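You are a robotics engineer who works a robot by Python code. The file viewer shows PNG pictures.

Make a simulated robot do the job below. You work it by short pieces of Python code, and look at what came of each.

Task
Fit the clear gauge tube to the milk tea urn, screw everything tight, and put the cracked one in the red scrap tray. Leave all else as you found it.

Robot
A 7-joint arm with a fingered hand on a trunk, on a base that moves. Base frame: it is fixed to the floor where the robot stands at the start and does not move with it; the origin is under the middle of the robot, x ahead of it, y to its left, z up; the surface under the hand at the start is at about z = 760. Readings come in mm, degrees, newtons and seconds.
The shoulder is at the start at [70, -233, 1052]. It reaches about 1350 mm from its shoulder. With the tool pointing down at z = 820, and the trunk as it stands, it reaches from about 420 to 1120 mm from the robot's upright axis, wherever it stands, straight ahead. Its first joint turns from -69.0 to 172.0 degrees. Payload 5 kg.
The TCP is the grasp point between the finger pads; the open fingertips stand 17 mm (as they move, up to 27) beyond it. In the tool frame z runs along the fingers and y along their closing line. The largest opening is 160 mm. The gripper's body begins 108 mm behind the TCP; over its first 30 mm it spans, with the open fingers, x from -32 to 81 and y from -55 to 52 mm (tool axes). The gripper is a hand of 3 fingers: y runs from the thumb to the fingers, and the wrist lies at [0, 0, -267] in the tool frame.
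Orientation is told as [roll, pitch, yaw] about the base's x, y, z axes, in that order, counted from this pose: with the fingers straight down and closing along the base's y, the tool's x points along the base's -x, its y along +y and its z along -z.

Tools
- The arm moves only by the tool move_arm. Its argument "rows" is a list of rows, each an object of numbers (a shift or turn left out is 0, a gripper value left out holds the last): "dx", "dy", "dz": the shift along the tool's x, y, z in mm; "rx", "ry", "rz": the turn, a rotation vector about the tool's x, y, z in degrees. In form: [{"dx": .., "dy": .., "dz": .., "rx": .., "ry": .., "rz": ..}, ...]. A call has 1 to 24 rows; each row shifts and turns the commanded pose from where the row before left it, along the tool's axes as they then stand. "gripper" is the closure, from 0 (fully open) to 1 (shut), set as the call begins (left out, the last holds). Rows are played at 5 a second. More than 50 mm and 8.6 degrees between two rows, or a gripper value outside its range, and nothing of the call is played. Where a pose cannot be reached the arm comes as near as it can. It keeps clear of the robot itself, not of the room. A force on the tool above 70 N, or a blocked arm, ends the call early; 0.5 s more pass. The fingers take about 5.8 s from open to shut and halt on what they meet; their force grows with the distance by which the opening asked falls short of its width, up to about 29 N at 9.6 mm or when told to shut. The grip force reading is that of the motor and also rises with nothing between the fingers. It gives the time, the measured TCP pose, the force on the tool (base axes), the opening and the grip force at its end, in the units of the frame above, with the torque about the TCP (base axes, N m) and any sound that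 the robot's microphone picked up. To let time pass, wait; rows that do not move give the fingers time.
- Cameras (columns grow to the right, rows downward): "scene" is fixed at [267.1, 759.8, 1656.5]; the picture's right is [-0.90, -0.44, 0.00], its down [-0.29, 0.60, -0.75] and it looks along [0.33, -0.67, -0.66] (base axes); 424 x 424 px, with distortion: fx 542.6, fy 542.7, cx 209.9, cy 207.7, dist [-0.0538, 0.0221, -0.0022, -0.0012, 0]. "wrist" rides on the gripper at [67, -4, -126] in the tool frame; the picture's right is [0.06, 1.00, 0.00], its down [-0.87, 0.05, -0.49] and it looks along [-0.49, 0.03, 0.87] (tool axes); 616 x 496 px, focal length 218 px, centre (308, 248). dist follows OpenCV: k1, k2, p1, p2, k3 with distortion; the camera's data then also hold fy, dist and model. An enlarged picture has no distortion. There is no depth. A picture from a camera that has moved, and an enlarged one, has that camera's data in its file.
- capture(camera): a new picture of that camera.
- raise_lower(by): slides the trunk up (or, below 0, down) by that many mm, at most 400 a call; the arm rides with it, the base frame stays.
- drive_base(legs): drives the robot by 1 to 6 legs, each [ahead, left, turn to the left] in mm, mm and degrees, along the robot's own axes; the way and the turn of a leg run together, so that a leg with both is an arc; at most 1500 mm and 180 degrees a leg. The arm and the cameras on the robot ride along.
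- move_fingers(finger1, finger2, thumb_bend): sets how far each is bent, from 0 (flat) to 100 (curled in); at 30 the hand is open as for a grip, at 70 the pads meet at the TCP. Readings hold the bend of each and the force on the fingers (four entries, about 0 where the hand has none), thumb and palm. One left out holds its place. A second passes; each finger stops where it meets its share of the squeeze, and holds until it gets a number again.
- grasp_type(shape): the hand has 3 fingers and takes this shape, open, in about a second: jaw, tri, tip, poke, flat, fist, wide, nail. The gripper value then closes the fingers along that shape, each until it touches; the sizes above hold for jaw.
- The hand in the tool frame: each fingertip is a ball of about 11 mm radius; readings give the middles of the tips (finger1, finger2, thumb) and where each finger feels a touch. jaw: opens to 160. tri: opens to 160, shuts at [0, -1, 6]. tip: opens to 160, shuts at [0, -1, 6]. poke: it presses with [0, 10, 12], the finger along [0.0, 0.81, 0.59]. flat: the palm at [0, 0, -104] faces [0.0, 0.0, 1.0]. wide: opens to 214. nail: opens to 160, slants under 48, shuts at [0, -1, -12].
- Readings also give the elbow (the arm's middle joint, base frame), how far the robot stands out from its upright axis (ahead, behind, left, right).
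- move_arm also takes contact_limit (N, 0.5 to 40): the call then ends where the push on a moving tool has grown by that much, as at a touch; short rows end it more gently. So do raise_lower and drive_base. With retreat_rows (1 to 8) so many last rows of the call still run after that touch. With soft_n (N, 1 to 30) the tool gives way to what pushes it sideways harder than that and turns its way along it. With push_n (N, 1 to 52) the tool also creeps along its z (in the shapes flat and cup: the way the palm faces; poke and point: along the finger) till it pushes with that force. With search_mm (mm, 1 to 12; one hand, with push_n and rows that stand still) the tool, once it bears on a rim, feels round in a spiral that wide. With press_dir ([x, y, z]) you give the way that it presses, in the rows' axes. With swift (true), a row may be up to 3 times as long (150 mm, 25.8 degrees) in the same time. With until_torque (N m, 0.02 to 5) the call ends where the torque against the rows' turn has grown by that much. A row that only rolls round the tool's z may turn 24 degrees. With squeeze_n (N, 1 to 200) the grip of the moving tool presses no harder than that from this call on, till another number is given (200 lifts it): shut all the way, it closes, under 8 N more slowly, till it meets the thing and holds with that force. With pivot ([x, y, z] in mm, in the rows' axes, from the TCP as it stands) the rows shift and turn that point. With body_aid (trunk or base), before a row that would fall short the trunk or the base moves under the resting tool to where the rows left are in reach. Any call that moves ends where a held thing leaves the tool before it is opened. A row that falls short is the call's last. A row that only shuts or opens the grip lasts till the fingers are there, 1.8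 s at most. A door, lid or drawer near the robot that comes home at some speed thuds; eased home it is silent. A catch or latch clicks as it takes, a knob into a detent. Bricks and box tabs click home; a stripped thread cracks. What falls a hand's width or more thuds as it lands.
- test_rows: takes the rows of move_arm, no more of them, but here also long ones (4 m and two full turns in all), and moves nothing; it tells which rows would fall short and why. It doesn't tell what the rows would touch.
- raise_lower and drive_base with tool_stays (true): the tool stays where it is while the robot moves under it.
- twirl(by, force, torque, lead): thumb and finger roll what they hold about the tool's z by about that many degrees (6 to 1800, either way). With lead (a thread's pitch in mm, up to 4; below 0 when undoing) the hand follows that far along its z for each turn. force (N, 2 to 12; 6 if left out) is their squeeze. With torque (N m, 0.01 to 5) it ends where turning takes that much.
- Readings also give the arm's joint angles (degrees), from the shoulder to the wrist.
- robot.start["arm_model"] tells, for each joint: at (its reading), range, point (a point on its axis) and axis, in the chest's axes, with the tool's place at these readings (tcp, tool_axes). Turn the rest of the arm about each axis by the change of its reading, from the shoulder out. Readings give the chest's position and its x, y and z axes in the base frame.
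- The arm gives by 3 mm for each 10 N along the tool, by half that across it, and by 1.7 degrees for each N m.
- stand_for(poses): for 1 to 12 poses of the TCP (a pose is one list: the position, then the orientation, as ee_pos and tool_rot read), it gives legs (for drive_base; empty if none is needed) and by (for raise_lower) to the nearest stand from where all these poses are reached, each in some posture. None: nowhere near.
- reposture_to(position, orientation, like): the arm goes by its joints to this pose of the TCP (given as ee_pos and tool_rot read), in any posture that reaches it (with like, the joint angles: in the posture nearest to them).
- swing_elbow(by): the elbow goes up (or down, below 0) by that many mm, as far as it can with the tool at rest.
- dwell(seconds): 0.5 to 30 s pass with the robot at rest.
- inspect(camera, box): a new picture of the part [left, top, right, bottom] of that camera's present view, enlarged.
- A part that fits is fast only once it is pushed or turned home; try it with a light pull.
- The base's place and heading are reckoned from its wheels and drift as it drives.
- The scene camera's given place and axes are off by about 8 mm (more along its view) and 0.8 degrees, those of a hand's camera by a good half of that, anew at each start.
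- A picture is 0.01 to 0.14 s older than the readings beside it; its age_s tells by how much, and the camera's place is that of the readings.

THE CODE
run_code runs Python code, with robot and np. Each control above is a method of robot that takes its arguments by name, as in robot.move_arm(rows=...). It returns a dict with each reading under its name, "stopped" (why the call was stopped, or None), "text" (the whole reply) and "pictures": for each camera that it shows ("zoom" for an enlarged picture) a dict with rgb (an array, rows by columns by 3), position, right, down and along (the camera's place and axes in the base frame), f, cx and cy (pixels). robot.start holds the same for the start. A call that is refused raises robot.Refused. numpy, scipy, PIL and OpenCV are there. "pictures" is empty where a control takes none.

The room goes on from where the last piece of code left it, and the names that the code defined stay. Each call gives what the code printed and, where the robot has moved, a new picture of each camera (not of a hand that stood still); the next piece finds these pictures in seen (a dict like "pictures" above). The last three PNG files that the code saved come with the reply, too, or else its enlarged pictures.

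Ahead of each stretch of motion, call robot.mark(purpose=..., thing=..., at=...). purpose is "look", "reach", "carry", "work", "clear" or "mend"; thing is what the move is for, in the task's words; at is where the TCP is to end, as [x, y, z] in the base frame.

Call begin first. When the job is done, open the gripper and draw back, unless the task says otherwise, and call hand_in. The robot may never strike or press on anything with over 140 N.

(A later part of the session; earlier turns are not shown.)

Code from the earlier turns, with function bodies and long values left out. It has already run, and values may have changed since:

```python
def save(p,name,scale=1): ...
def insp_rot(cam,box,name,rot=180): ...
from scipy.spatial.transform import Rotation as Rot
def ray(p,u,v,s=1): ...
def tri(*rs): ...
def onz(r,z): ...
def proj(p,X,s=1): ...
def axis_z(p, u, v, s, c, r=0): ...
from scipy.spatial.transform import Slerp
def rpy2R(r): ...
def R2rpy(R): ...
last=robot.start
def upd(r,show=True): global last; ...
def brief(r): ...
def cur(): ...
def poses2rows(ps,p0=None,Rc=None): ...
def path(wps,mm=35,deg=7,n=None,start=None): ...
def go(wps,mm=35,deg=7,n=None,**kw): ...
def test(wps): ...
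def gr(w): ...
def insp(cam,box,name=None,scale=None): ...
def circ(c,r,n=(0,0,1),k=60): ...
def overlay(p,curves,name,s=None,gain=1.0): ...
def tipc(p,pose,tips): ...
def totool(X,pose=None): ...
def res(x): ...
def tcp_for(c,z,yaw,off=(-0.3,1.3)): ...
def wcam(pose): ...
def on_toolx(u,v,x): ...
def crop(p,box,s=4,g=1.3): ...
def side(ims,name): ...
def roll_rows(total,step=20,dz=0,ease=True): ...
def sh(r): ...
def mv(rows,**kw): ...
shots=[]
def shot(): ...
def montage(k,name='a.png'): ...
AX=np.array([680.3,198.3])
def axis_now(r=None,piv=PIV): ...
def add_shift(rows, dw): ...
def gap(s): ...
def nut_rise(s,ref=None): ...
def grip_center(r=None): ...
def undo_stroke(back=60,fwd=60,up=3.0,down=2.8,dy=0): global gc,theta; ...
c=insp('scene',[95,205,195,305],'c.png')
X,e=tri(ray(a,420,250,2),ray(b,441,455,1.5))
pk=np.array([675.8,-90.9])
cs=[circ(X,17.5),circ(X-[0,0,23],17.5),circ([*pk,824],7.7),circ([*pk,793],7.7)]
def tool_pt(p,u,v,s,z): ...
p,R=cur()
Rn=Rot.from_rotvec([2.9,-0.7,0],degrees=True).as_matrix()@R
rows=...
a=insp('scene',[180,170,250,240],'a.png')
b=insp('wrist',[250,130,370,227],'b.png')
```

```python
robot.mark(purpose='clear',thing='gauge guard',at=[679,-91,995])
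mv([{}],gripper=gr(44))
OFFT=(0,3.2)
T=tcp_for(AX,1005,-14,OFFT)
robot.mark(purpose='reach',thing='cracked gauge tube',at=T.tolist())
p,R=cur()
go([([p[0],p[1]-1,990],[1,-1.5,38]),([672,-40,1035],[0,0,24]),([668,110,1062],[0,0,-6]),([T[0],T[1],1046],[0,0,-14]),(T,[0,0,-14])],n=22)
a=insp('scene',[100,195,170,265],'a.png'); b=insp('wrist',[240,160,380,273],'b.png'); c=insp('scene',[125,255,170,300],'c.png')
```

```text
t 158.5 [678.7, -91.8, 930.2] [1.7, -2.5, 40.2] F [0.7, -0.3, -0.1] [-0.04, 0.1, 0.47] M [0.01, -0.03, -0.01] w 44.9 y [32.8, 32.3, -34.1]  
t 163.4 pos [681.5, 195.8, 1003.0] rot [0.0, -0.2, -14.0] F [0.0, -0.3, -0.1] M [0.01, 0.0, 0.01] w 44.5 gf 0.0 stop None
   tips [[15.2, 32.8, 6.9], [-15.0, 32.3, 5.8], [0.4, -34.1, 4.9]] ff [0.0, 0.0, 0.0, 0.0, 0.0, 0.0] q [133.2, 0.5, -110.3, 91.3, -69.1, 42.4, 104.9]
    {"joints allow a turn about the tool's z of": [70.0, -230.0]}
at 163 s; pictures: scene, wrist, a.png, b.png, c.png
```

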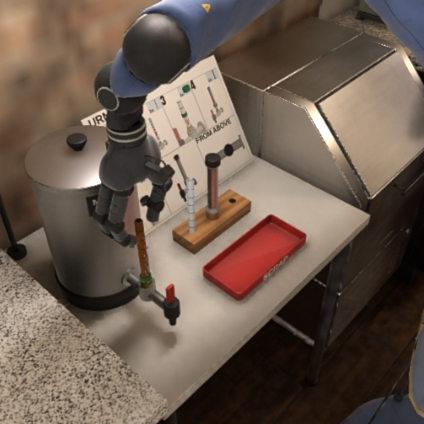

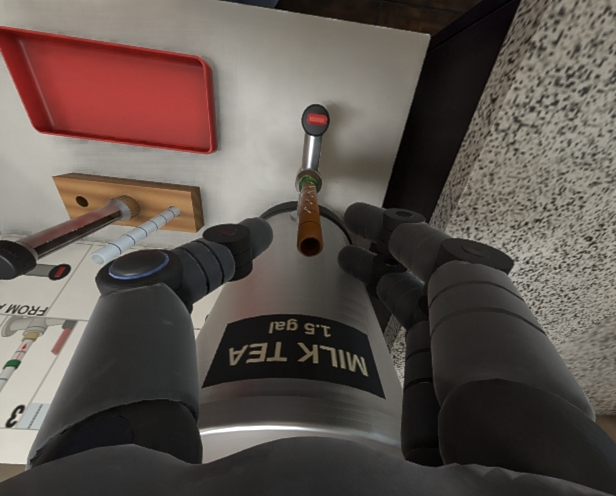

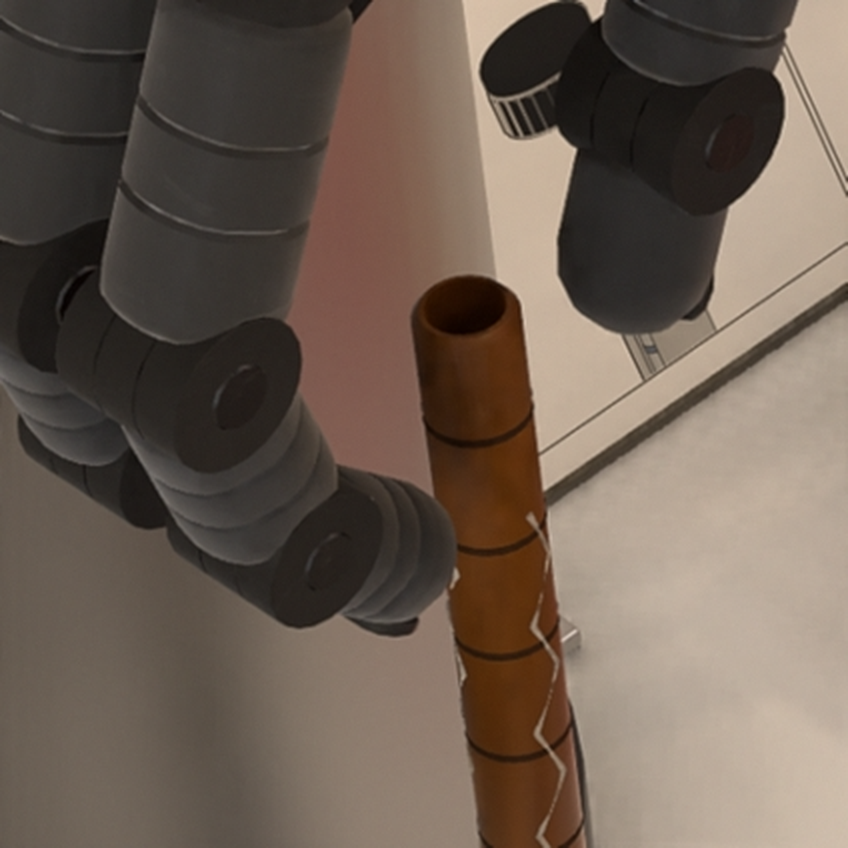

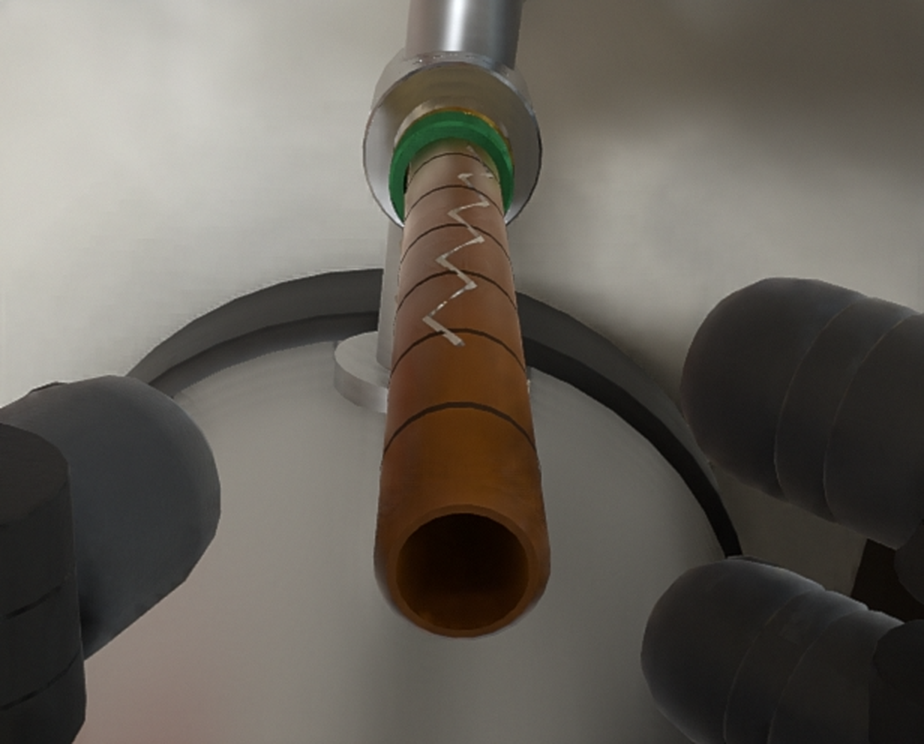

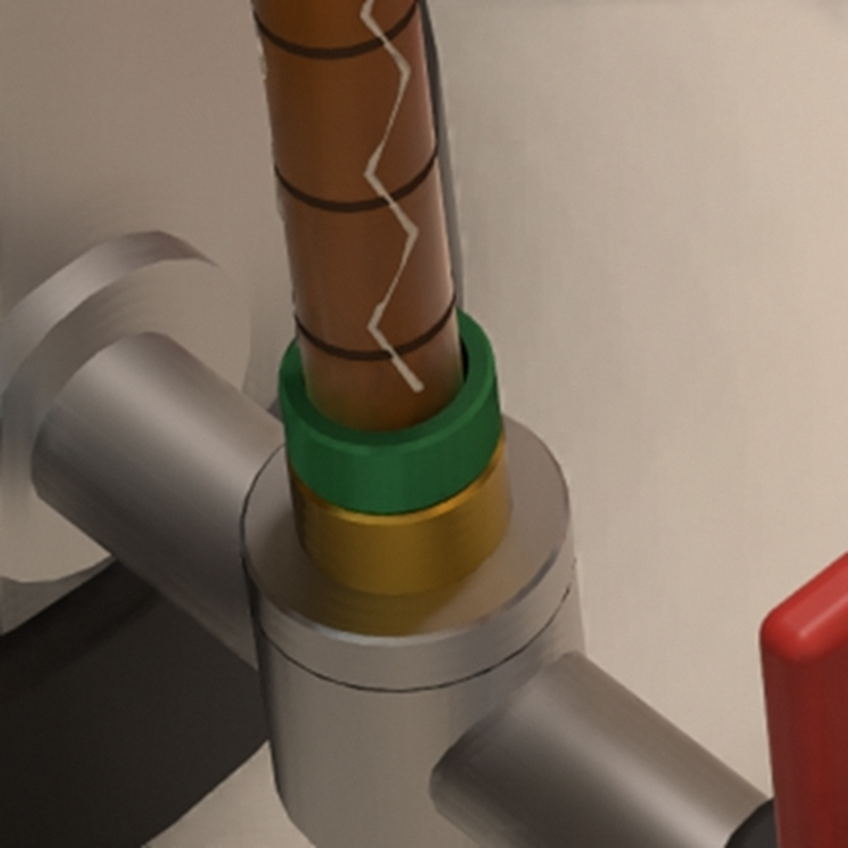

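```python
REF=dict(top_s=a,w=b,base_s=c)
for k,r1,r2 in [('top',ray(a,465,305,2),ray(b,462,571,1.5)),('base',ray(c,406,520,2),ray(b,452,152,1.5)),('seal',ray(c,387,372,2),ray(b,451,186,1.5))]:
    X,e=tri(r1,r2); REF[k]=X; print(k,X,np.round(e,2),totool(X))
B=REF['base']
cs=[circ(B,17),circ(B,11),circ(B+[0,0,12],11),circ(REF['seal'],11),circ(REF['seal'],8.8),circ(REF['top'],6.9),circ(REF['top']-[0,0,4],8)]
overlay(c,cs,'a.png');overlay(b,cs,'b.png')
```

```text
top [ 679.9  196.8 1015.5] [0.8 0.8] [  1.7   0.6 -12.5]
base [679.6 196.  850. ] [0.1 0.1] [  2.5  -0.3 153. ]
seal [680.2 195.6 872.3] [0.1 0.1] [  1.6  -0.5 130.7]
at 163 s; pictures: a.png, b.png
```

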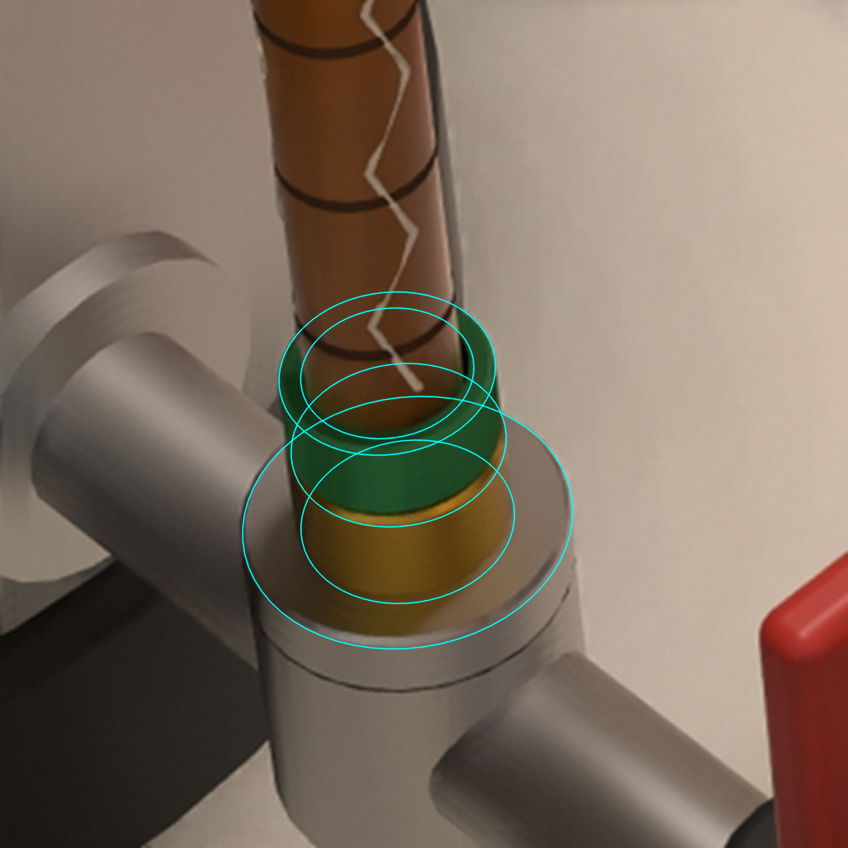

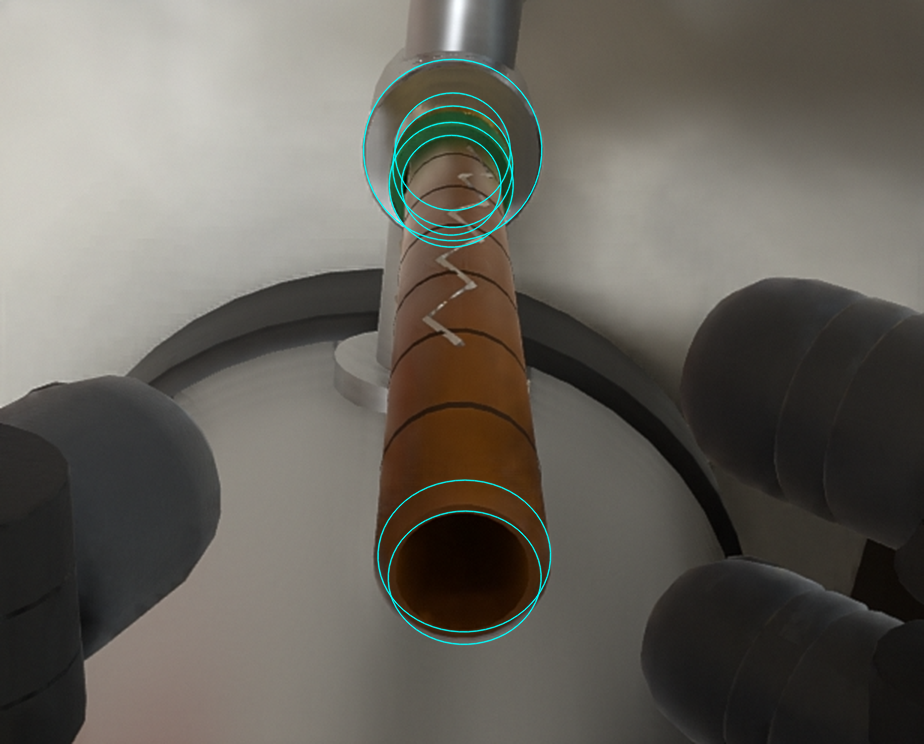

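```python
mv([{'dx':0.9,'dy':-1.2},{'dx':0.8,'dy':-1.1}]+[{}]*7,gripper=1,squeeze_n=9)
REF['grip_pose']=cur(); REF['grip_w']=insp('wrist',[240,160,380,273],'b.png'); REF['grip_s']=insp('scene',[100,195,170,265])
brief(last)
robot.mark(purpose='work',thing='cracked gauge tube',at=[680,195,1060])
mv([{'dz':-2},{'dz':-3},{'dz':-4},{'dz':-4},{'dz':-3}],contact_limit=6)
c=insp('scene',[125,255,170,300],'c.png')
```

```text
t 165.6 [680.2, 195.3, 1003.5] [0.1, -0.1, -14.0] F [0.1, 0.3, 0.0] [0.06, 0.04, 0.02] M [0.01, -0.04, 0.01] w 5.6 y [14.8, 15.1, -10.2]  
t 165.6 pos [680.2, 195.3, 1003.5] rot [0.1, -0.1, -14.0] F [0.1, 0.3, 0.0] M [0.01, -0.04, 0.01] w 5.6 gf 6.5 stop None
   tips [[15.6, 14.8, 6.0], [-15.3, 15.1, 6.2], [0.6, -10.2, 4.6]] ff [2.6, 2.5, 0.0, 0.0, 4.0, 0.1] q [133.2, 0.6, -110.1, 91.6, -69.2, 42.3, 105.1]
    {'mean force': [0.06, 0.04, 0.02], 'touch': [[7.2, 11.9, 6.4], [-7.1, 11.3, 4.2], [0.9, 0.2, 3.7]], "joints allow a turn about the tool's z of": [70.0, -240.0]}
  t 167.1 [679.7, 195.1, 1020.4] [0.1, -0.1, -14.0] F [0.9, 0.5, -0.8]  M [0.03, -0.02, 0.0] w 5.2 y [14.8, 15.3, -10.2]
at 167 s; pictures: scene, wrist, b.png, c.png
```

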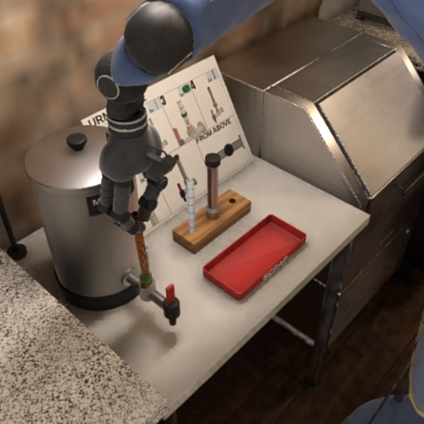

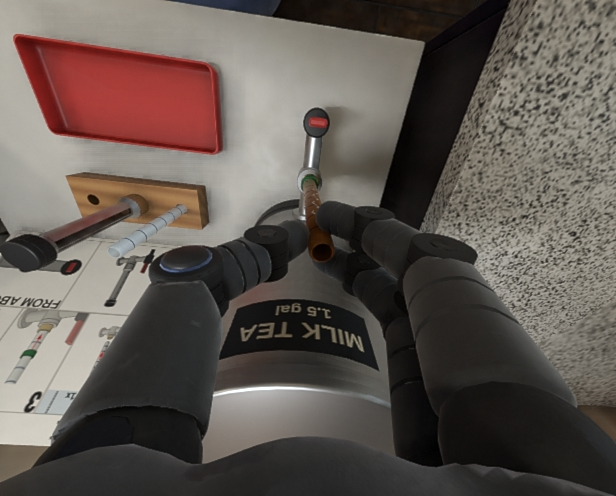

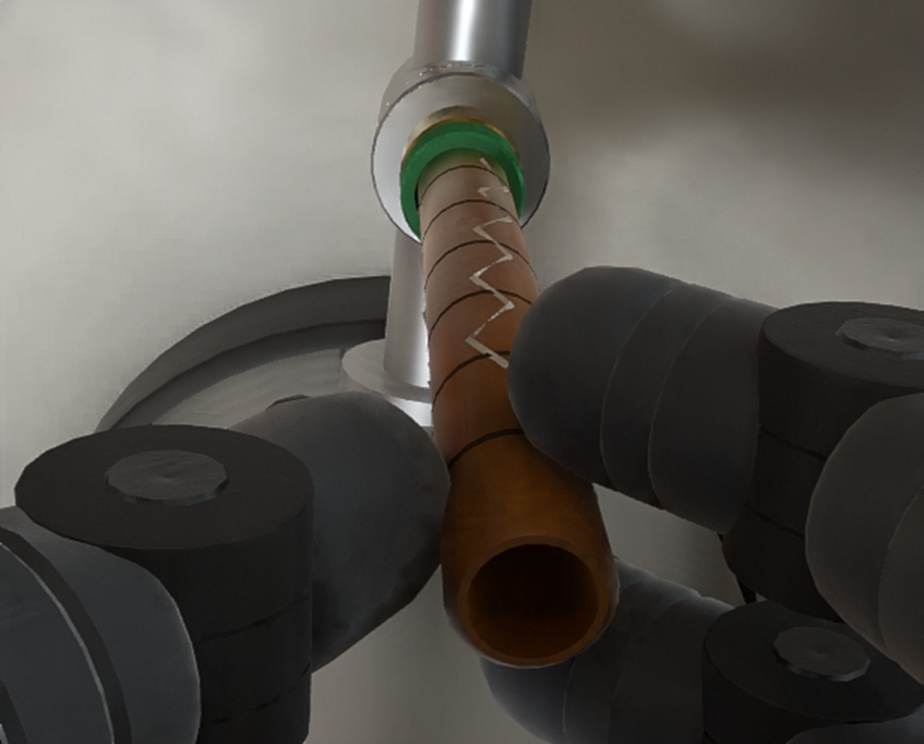

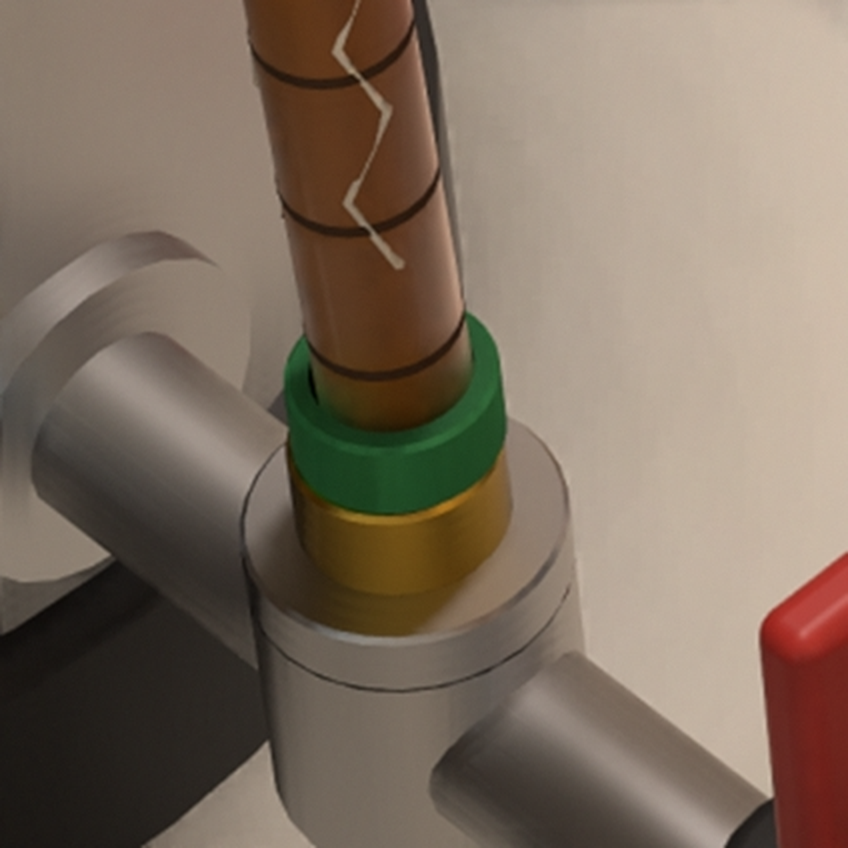

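```python
mv([{'dz':-2},{'dz':-2}])
c=insp('scene',[125,255,170,300],'a.png'); b=insp('wrist',[270,150,360,223],'b.png')
```

```text
t 168.0 [679.7, 194.5, 1023.9] [0.1, -0.2, -14.0] F [0.3, -0.5, -0.6]  M [0.0, -0.04, 0.01] w 5.2 y [14.8, 15.3, -10.2]
at 168 s; pictures: scene, wrist, a.png, b.png
```

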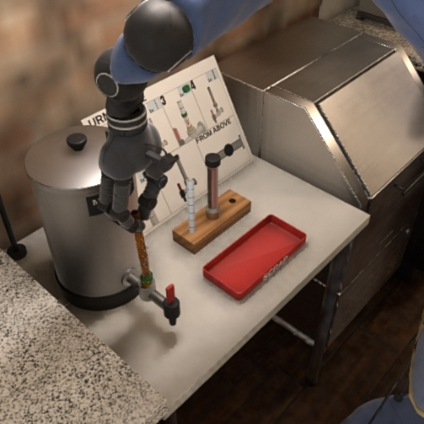

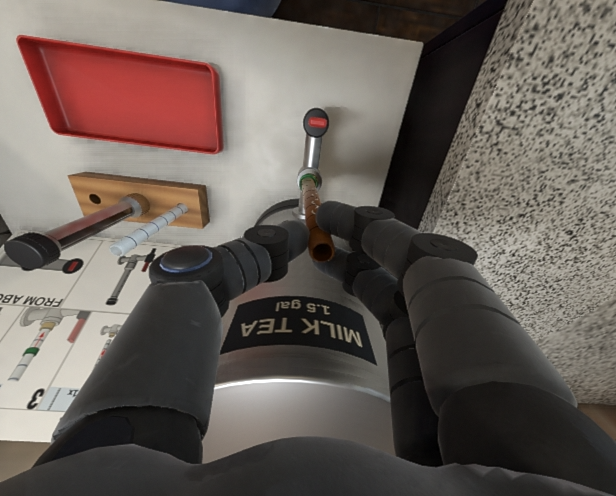

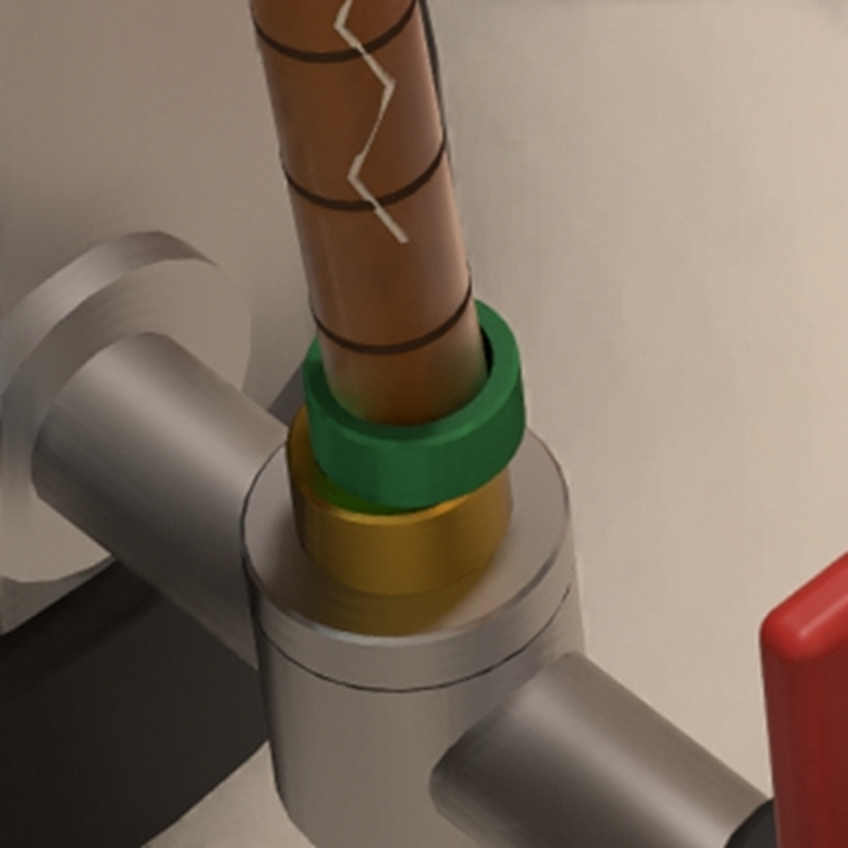

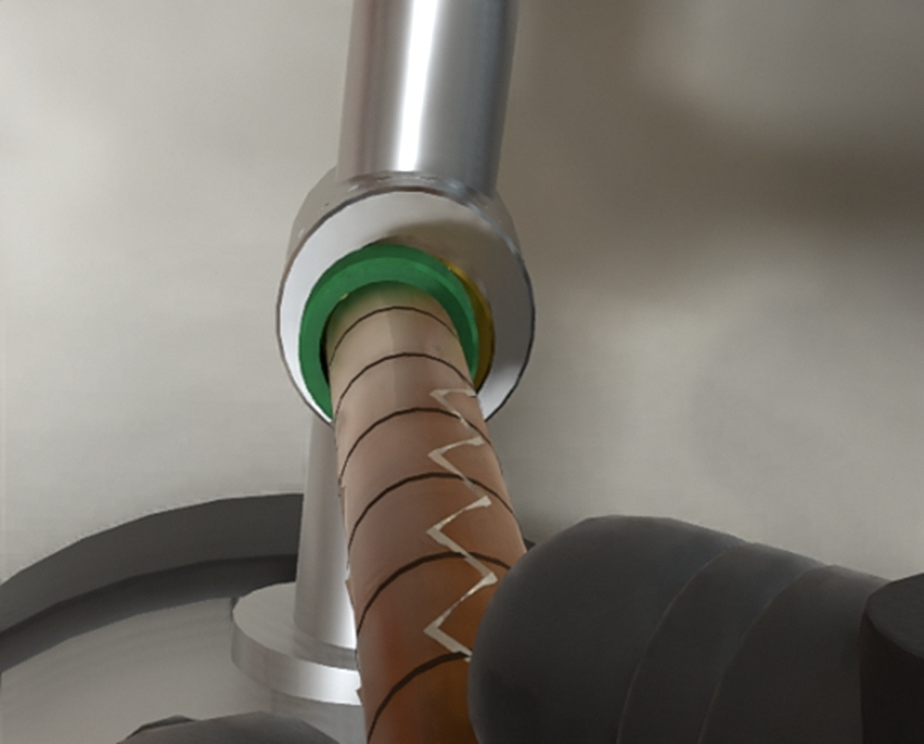

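```python
def green_c(p):
    im=p['rgb'].astype(float); m=(im[...,1]>1.25*im[...,0])&(im[...,1]>1.1*im[...,2])&(im[...,2]>0.8*im[...,0])&(im[...,1]>35)
    ys,xs=np.nonzero(m); return m,xs,ys
def seal_xy(p):
    m,xs,ys=green_c(p); l,r=np.percentile(xs,[0.3,99.7]); bt=np.percentile(ys,99.7)
    return onz(ray(p,(l+r)/2,bt),863)[:2]
S0=seal_xy(REF['base_s']); print(seal_xy(c)-S0)
def shift_rows(dw,n=1):
    d=cur()[1].T@np.array(dw,float)/n; return [dict(dx=float(d[0]),dy=float(d[1]),dz=float(d[2])) for _ in range(n)]
d=S0-seal_xy(c)
mv(shift_rows([d[0]*0.9,d[1]*0.95,0],4)+[{}])
c=insp('scene',[125,255,170,300],'a.png'); b=insp('wrist',[270,150,360,223],'b.png'); print(seal_xy(c)-S0)
```

```text
[-1.8 -1.8]
  t 169.3 [682.0, 196.3, 1024.1] [0.1, -0.2, -14.0] F [0.1, 0.0, 0.4]  M [-0.01, 0.0, 0.01] w 5.2 y [14.8, 15.3, -10.2]  
[ 0.1 -0.9]
at 169 s; pictures: scene, wrist, a.png, b.png
```

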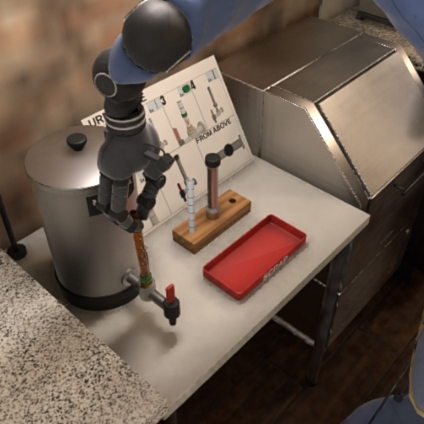

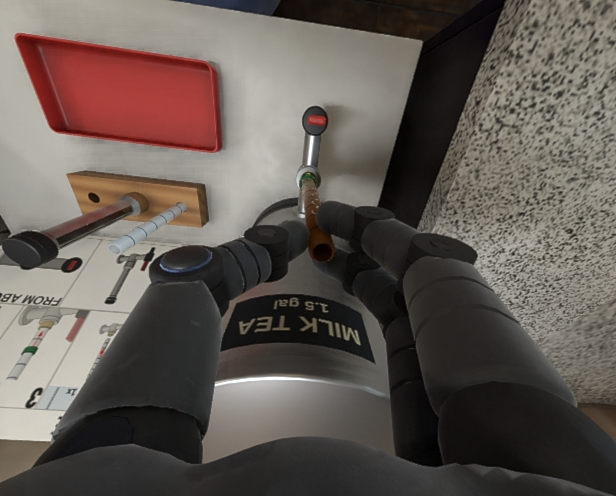

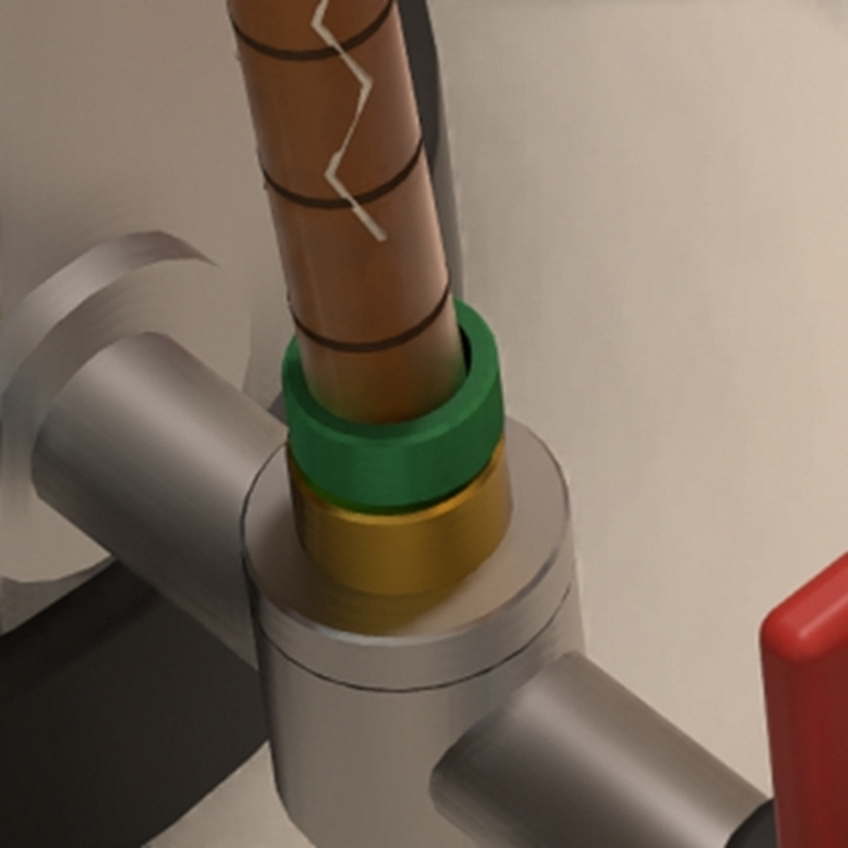

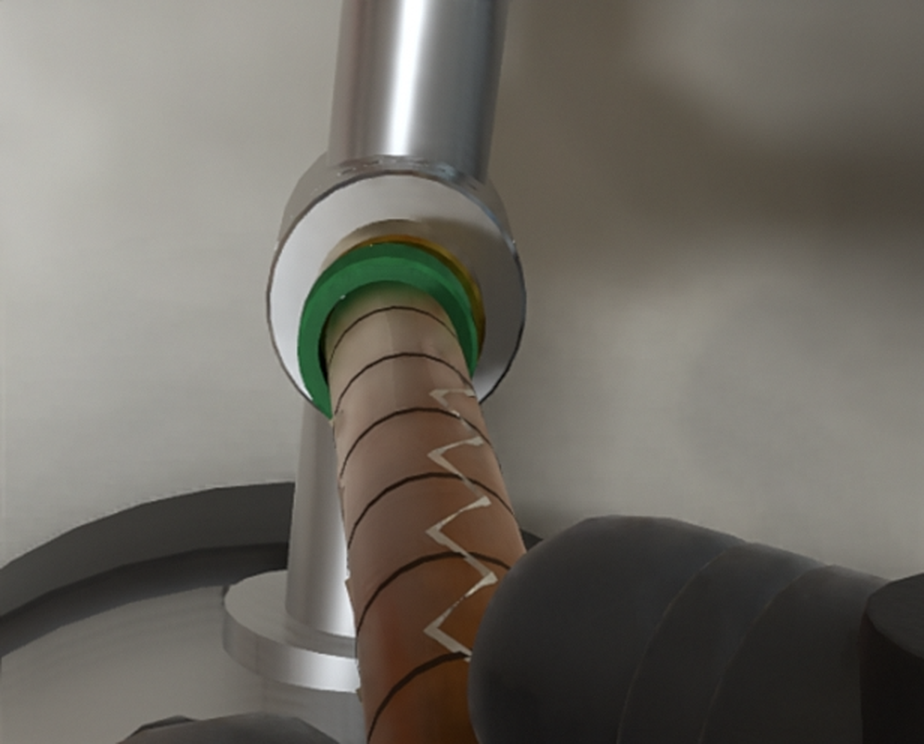

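```python
mv(shift_rows([-0.2,0.7,1.0])+[{'dz':-2},{'dz':-3},{'dz':-4},{'dz':-6},{'dz':-8},{'dz':-6}])
c=insp('scene',[125,255,170,300],'a.png'); b=insp('wrist',[270,150,360,223],'b.png'); print(seal_xy(c)-S0)
REF['out_s']=c; REF['out_w']=b; REF['out_w2']=insp('wrist',[240,160,380,273]); REF['out_s2']=insp('scene',[95,190,195,290],'c.png')
```

```text
t 171.2 [681.4, 196.5, 1054.7] [0.0, 0.1, -14.4] F [-0.5, 0.4, 0.3]  M [-0.02, 0.02, -0.04] w 5.2 y [14.8, 15.3, -10.2]  
[0.7 0. ]
at 171 s; pictures: scene, wrist, a.png, b.png, c.png
```

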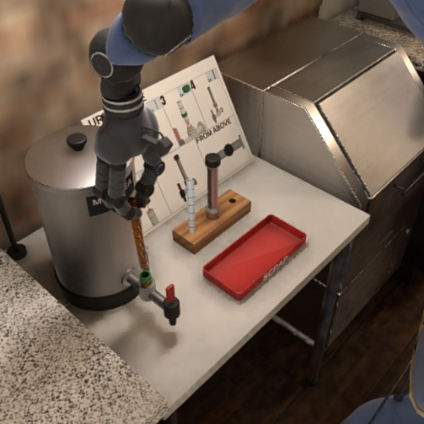

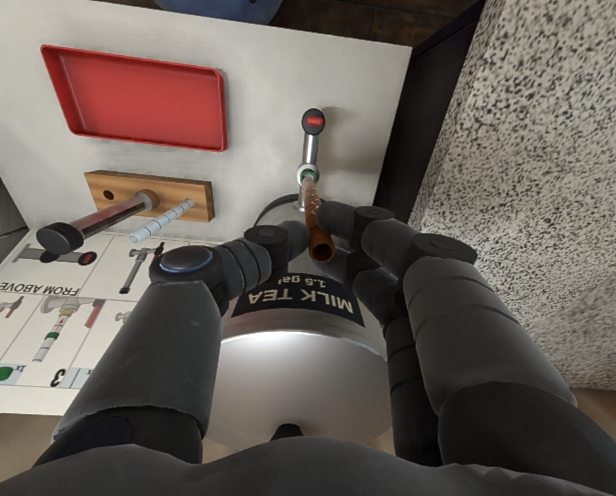

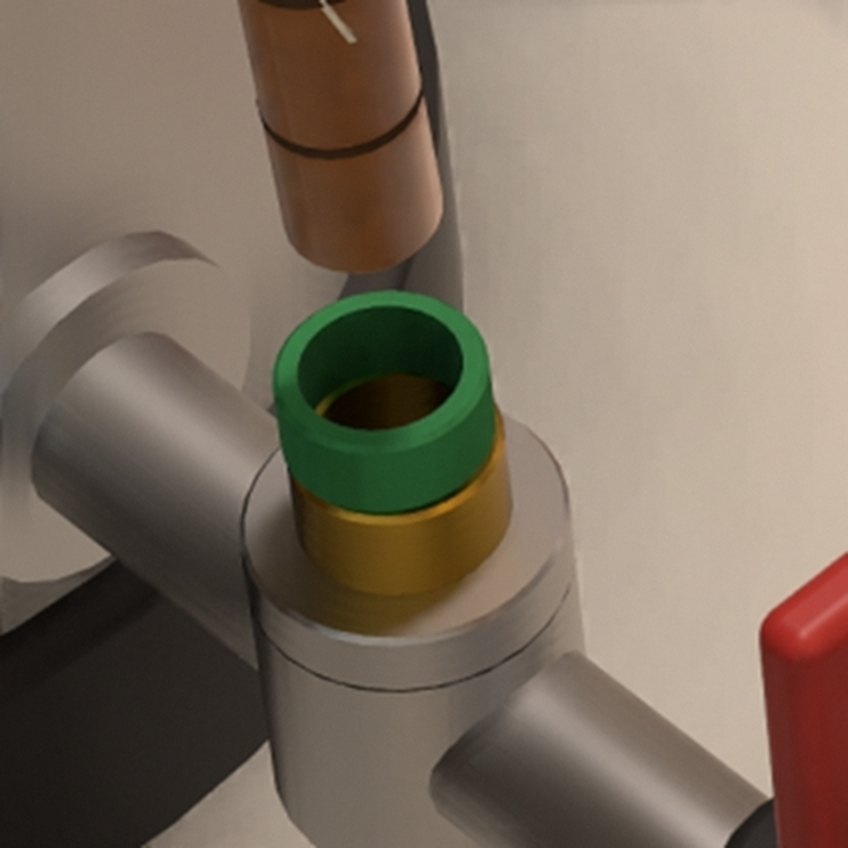

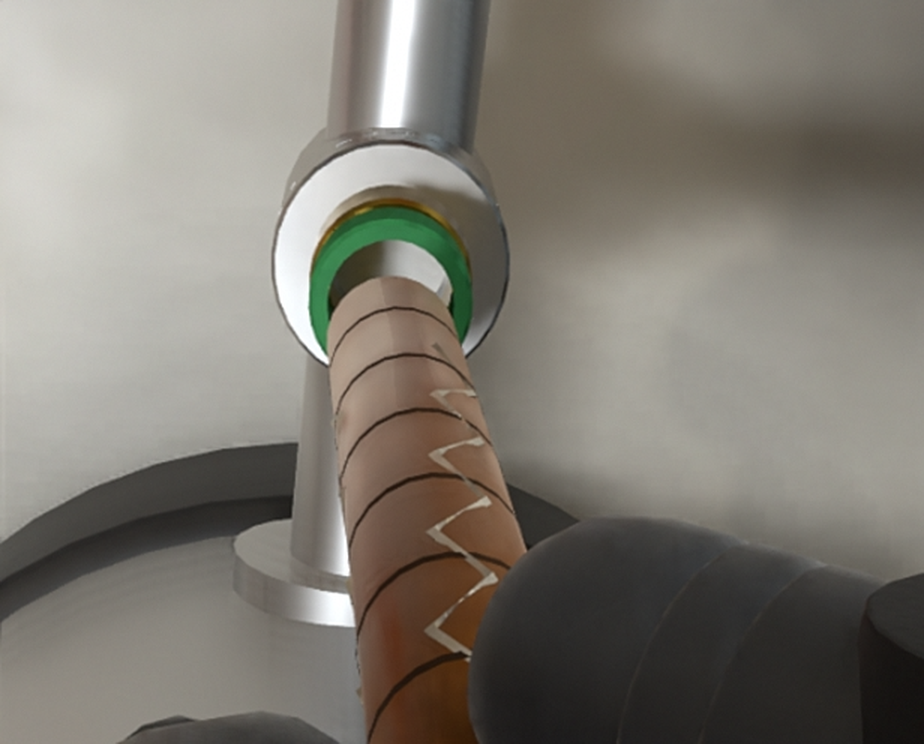

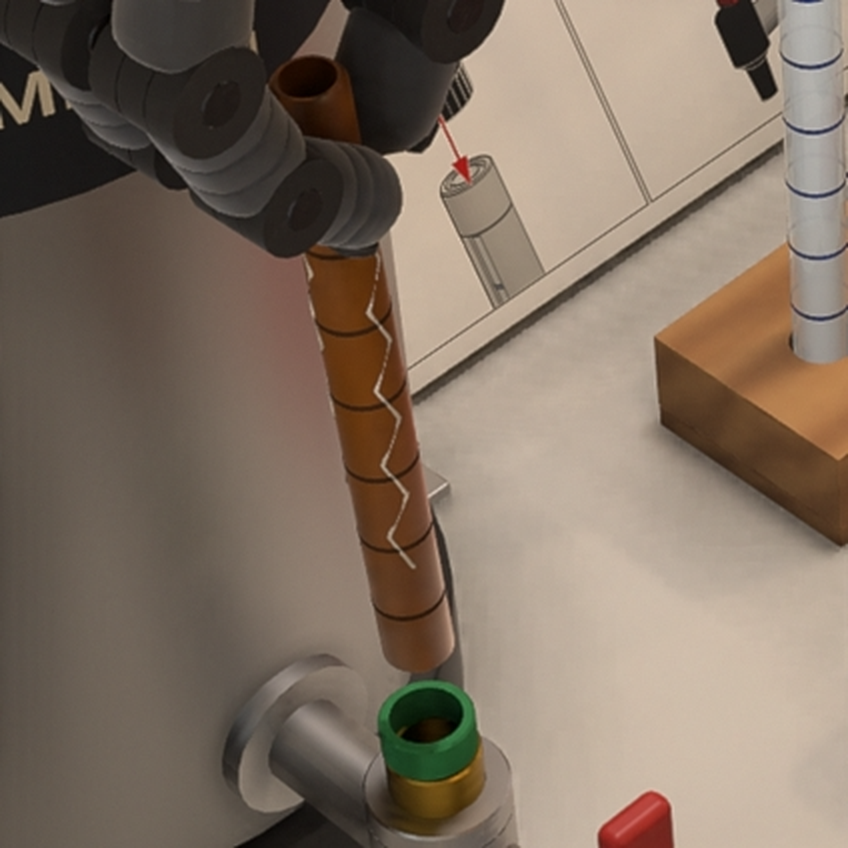

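```python
Xb,e=tri(ray(c,362,213,2),ray(b,390,343,1.5)); tb=totool(Xb); print(Xb,e,tb)
Xt,e=tri(ray(REF['out_s2'],307,77,2),ray(REF['grip_w'],534,600,1.5) if False else ray(REF['out_w2'],534,600,1.5)); tt=totool(Xt); print(Xt,e,tt)
Xs,e=tri(ray(c,381,367,2),ray(b,391,308,1.5)); print('seal top',Xs,e)
def upright(yaw,tb,tt):
    R=rpy2R([0,0,yaw]); d=R@(tb-tt); d/=np.linalg.norm(d)
    ax=np.cross(d,[0,0,-1]); return Rot.from_rotvec(ax/np.linalg.norm(ax)*np.arcsin(np.linalg.norm(ax))).as_matrix()@R
HOLE=np.array([656.4,-159.4,793])
Rn=upright(50,tb,tt); T=HOLE+[0,0,16]-Rn@tb; print(T,R2rpy(Rn))
robot.mark(purpose='carry',thing='cracked gauge tube',at=(T-[0,0,38]).tolist())
go([([650,110,1062],[0,0,-2]),([612,-20,1040],[0,0,22]),([615,-120,1005],upright(42,tb,tt)),(T+[-6,0,12],Rn),(T,Rn)],n=20)
a=insp('scene',[210,172,255,217],'a.png'); b=insp('wrist',[270,150,360,223],'b.png')
```

```text
[681.3 194.8 895. ] [0.1253943686730593, 0.1253943686734563] [ -0.6  -1.7 159.7]
[ 684.9  202.5 1065.8] [1.3690253333586624, 1.3690253333588756] [ -1.9   6.6 -11.2]
seal top [681.8 194.6 871.4] [0.22232367576668766, 0.22232367576656337]
[ 659.9 -164.7  968.6] [ 2.8 -0.4 50. ]
t 175.7 pos [661.2, -165.7, 970.0] rot [2.9, -0.2, 50.1] F [0.5, -0.8, -0.5] M [0.04, 0.0, 0.0] w 4.4 gf 5.9 stop None
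   tips [[15.6, 14.8, 6.0], [-14.9, 14.6, 6.0], [-0.4, -9.0, 3.5]] ff [3.1, 3.7, 0.0, 0.0, 4.3, 0.0] q [141.9, 32.2, -127.0, 114.8, -65.7, 38.3, 26.5]
    {'touch': [[6.8, 12.3, 5.9], [-5.8, 10.6, 4.8], [2.0, 0.8, 5.2]], "joints allow a turn about the tool's z of": [150.0, -200.0]}
at 176 s; pictures: scene, wrist, a.png, b.png
```

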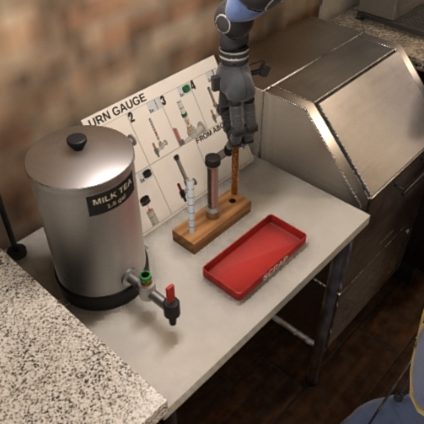

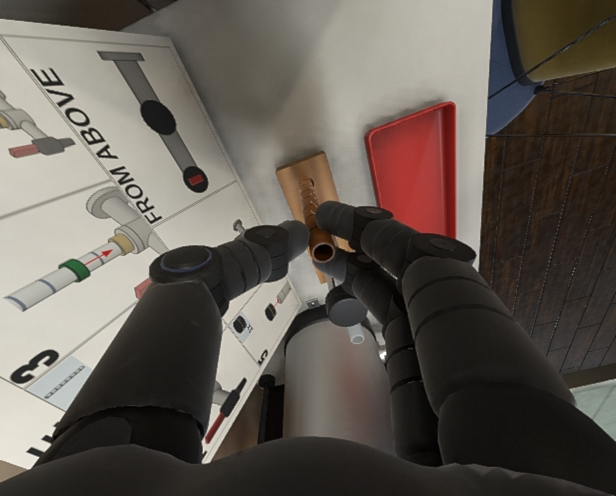

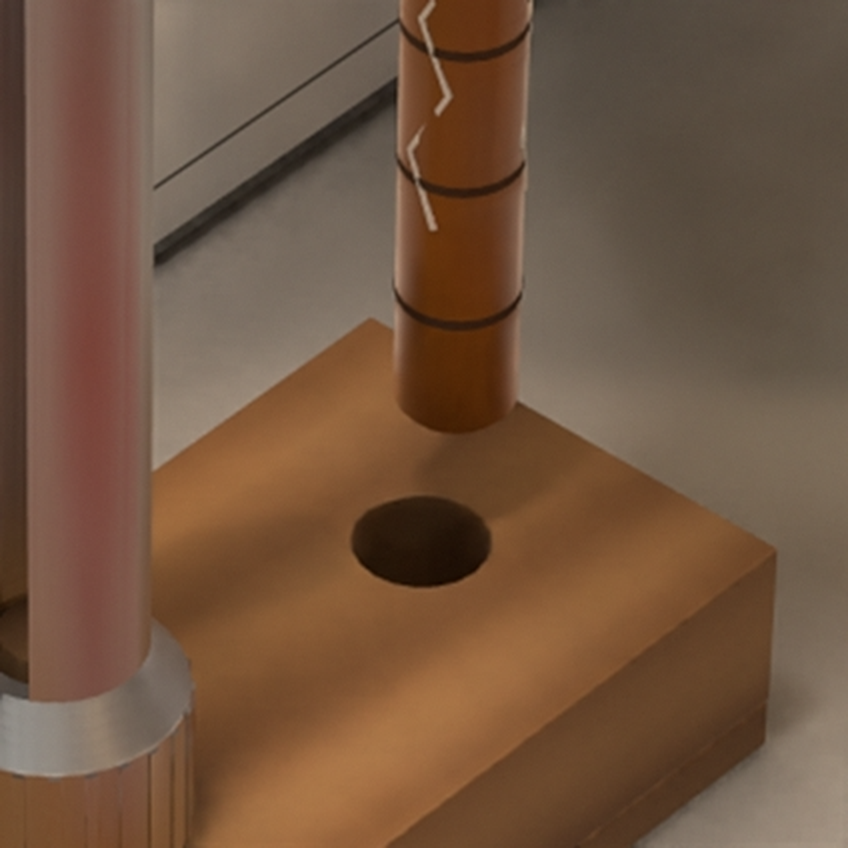

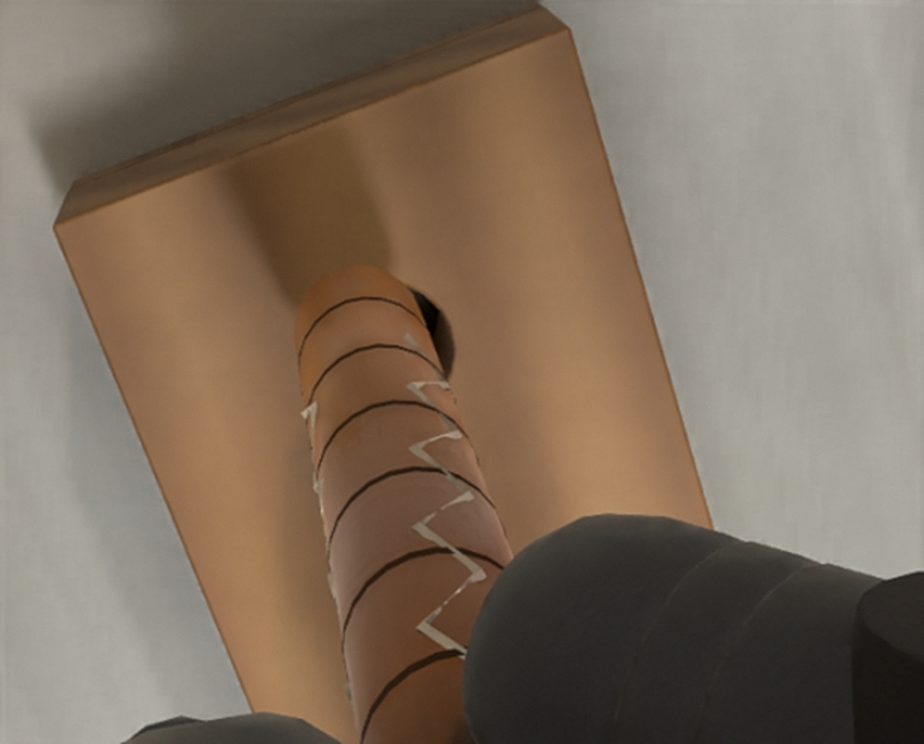

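```python
Xb,e=tri(ray(a,456,393,2),ray(b,356,331,1.5)); Xh,e2=tri(ray(a,421,541,2),ray(b,391,352,1.5)); print(Xb,e,Xh,e2,totool(Xb))
def steer(Xb,dxy,dz,top_shift=(0,0),n=3,L=155):
    # move the lower end by dxy, the grip by top_shift, going down by dz
    p,R=cur(); d=np.array(dxy)-np.array(top_shift)
    rv=np.array([d[1],-d[0],0])/L
    return poses2rows([(p+np.array([*top_shift,dz])*k/n,Rot.from_rotvec(rv*k/n).as_matrix()@R) for k in range(1,n+1)])
p,R=cur(); top=p+R@np.array([0,7.5,0]); print('grip',top)
d=(Xh-Xb); 
mv(steer(Xb,d[:2],d[2]+4,top_shift=(Xh-top)[:2],n=4)+[{}])
a=insp('scene',[210,172,255,217],'a.png'); b=insp('wrist',[270,150,360,223],'b.png')
```

```text
[ 655.9 -166.5  812.4] [0.9159636503083594, 0.9159636503083138] [ 656.1 -157.6  794. ] [0.7152189860338585, 0.7152189860338994] [  4.6  -4.4 157.6]
grip [ 655.5 -160.9  970.4]
  t 176.8 [661.4, -161.9, 954.0] [4.0, -1.7, 50.0] F [1.1, -0.2, -0.7]  M [0.01, 0.0, 0.0] w 4.4 y [14.8, 14.6, -9.0]
at 177 s; pictures: scene, wrist, a.png, b.png
```

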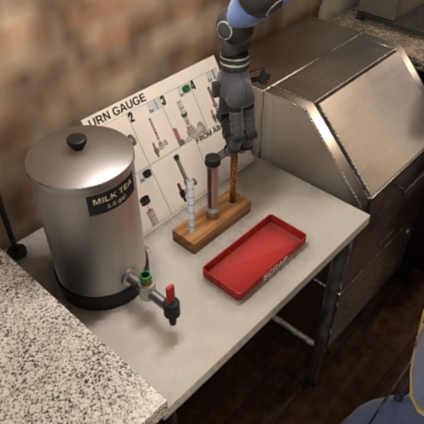

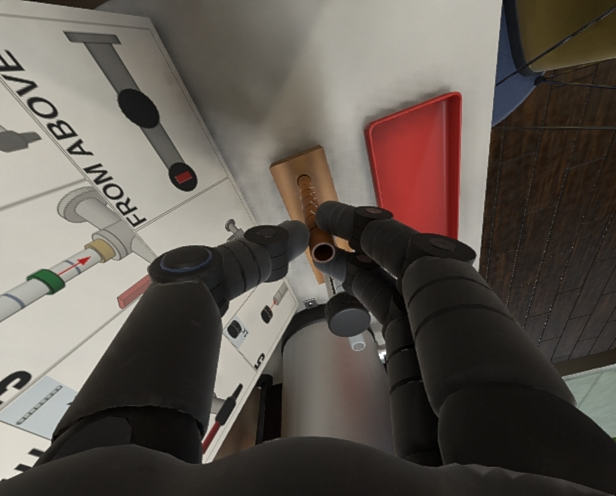

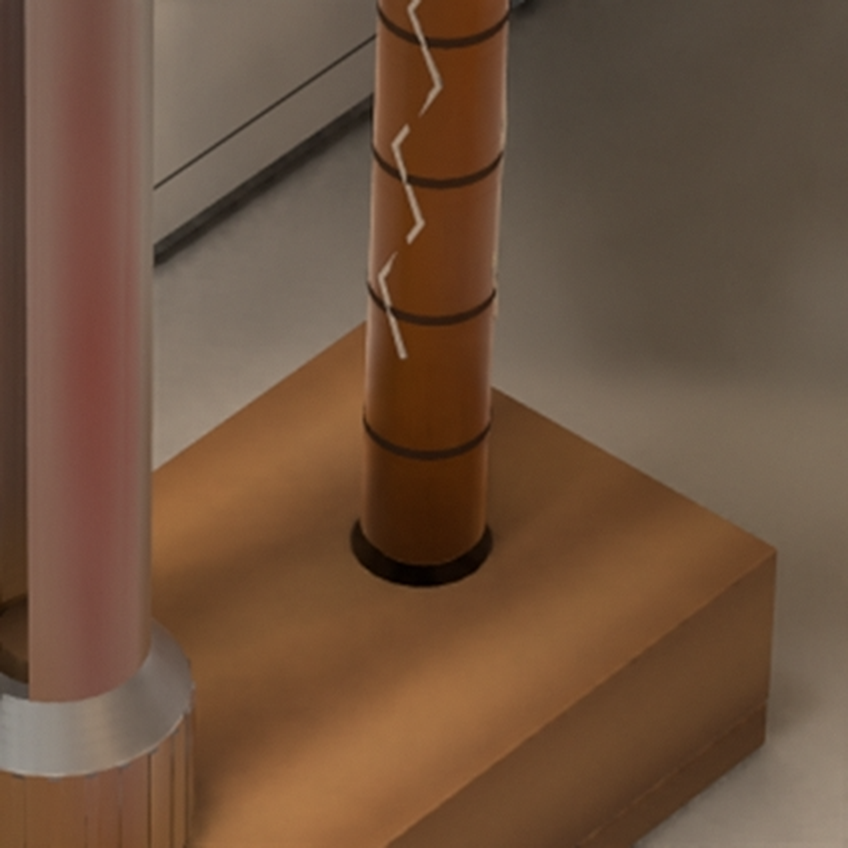

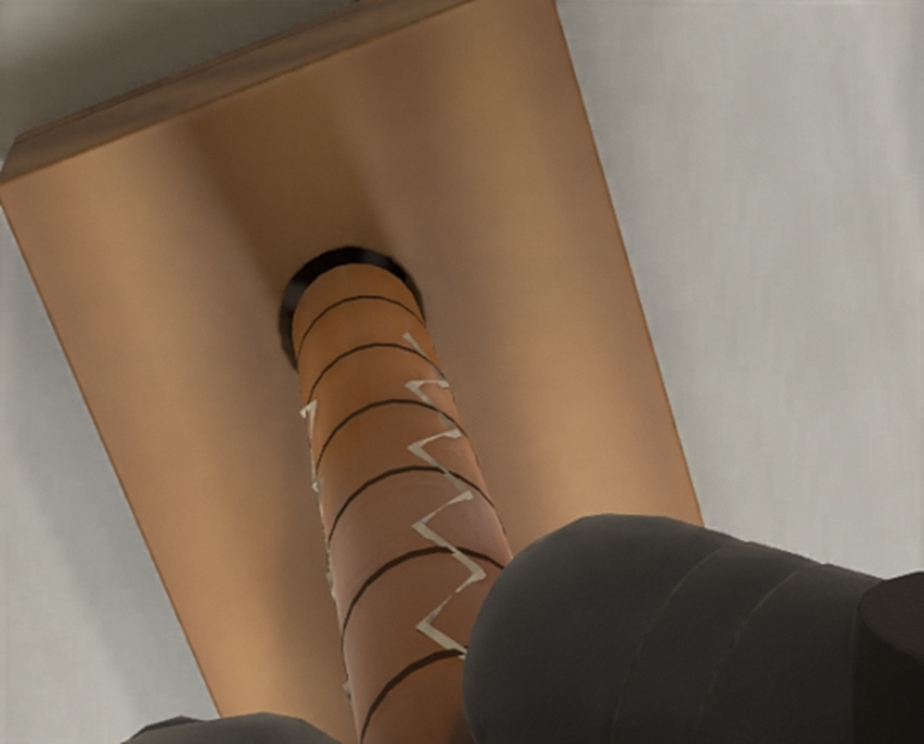

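```python
mv(shift_rows([0,0,-20],5)+shift_rows([0,0,-6],3),contact_limit=2.5)
if last['ee_pos'][2]<936:
    robot.mark(purpose='clear',thing='cracked gauge tube',at=[661,-162,985])
    mv([{}],gripper=gr(32))
    NEW=np.array([696.3,-23.0])
    T=tcp_for(NEW,929,45,(0,6))
    robot.mark(purpose='reach',thing='clear gauge tube',at=T.tolist())
    p,R=cur()
    go([(p+[0,0,42],[2,-1,50]),([668,-135,994],[0,0,48]),([690,-60,996],[0,0,46]),([T[0],T[1],972],[0,0,45]),(T,[0,0,45])],n=15)
a=insp('scene',[165,150,255,240],'a.png'); b=insp('wrist',[240,160,380,273],'b.png')
```

```text
t 178.7 [661.6, -161.7, 927.5] [4.2, -1.8, 50.0] F [-0.4, -0.6, 0.5]  M [0.0, 0.04, -0.01] w 4.4 y [14.8, 14.6, -9.0]  
  t 180.0 [661.4, -161.5, 927.8] [4.1, -1.7, 49.9] F [0.5, 1.0, -0.5] [-0.01, 0.04, -0.15] M [0.03, -0.03, -0.03] w 33.9 y [30.1, 29.1, -28.5]  
t 183.6 pos [700.5, -26.6, 930.3] rot [0.0, -0.2, 45.4] F [0.0, -0.9, 0.3] M [-0.02, -0.01, 0.0] w 31.3 gf 0.1 stop None
   tips [[15.9, 26.3, 6.0], [-15.2, 27.1, 5.7], [-0.3, -28.5, 5.0]] ff [0.1, 0.0, 0.0, 0.0, 0.1, 0.0] q [132.4, 20.0, -119.1, 107.8, -65.4, 33.4, 39.6]
    {"joints allow a turn about the tool's z of": [130.0, -220.0]}
at 184 s; pictures: scene, wrist, a.png, b.png
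```

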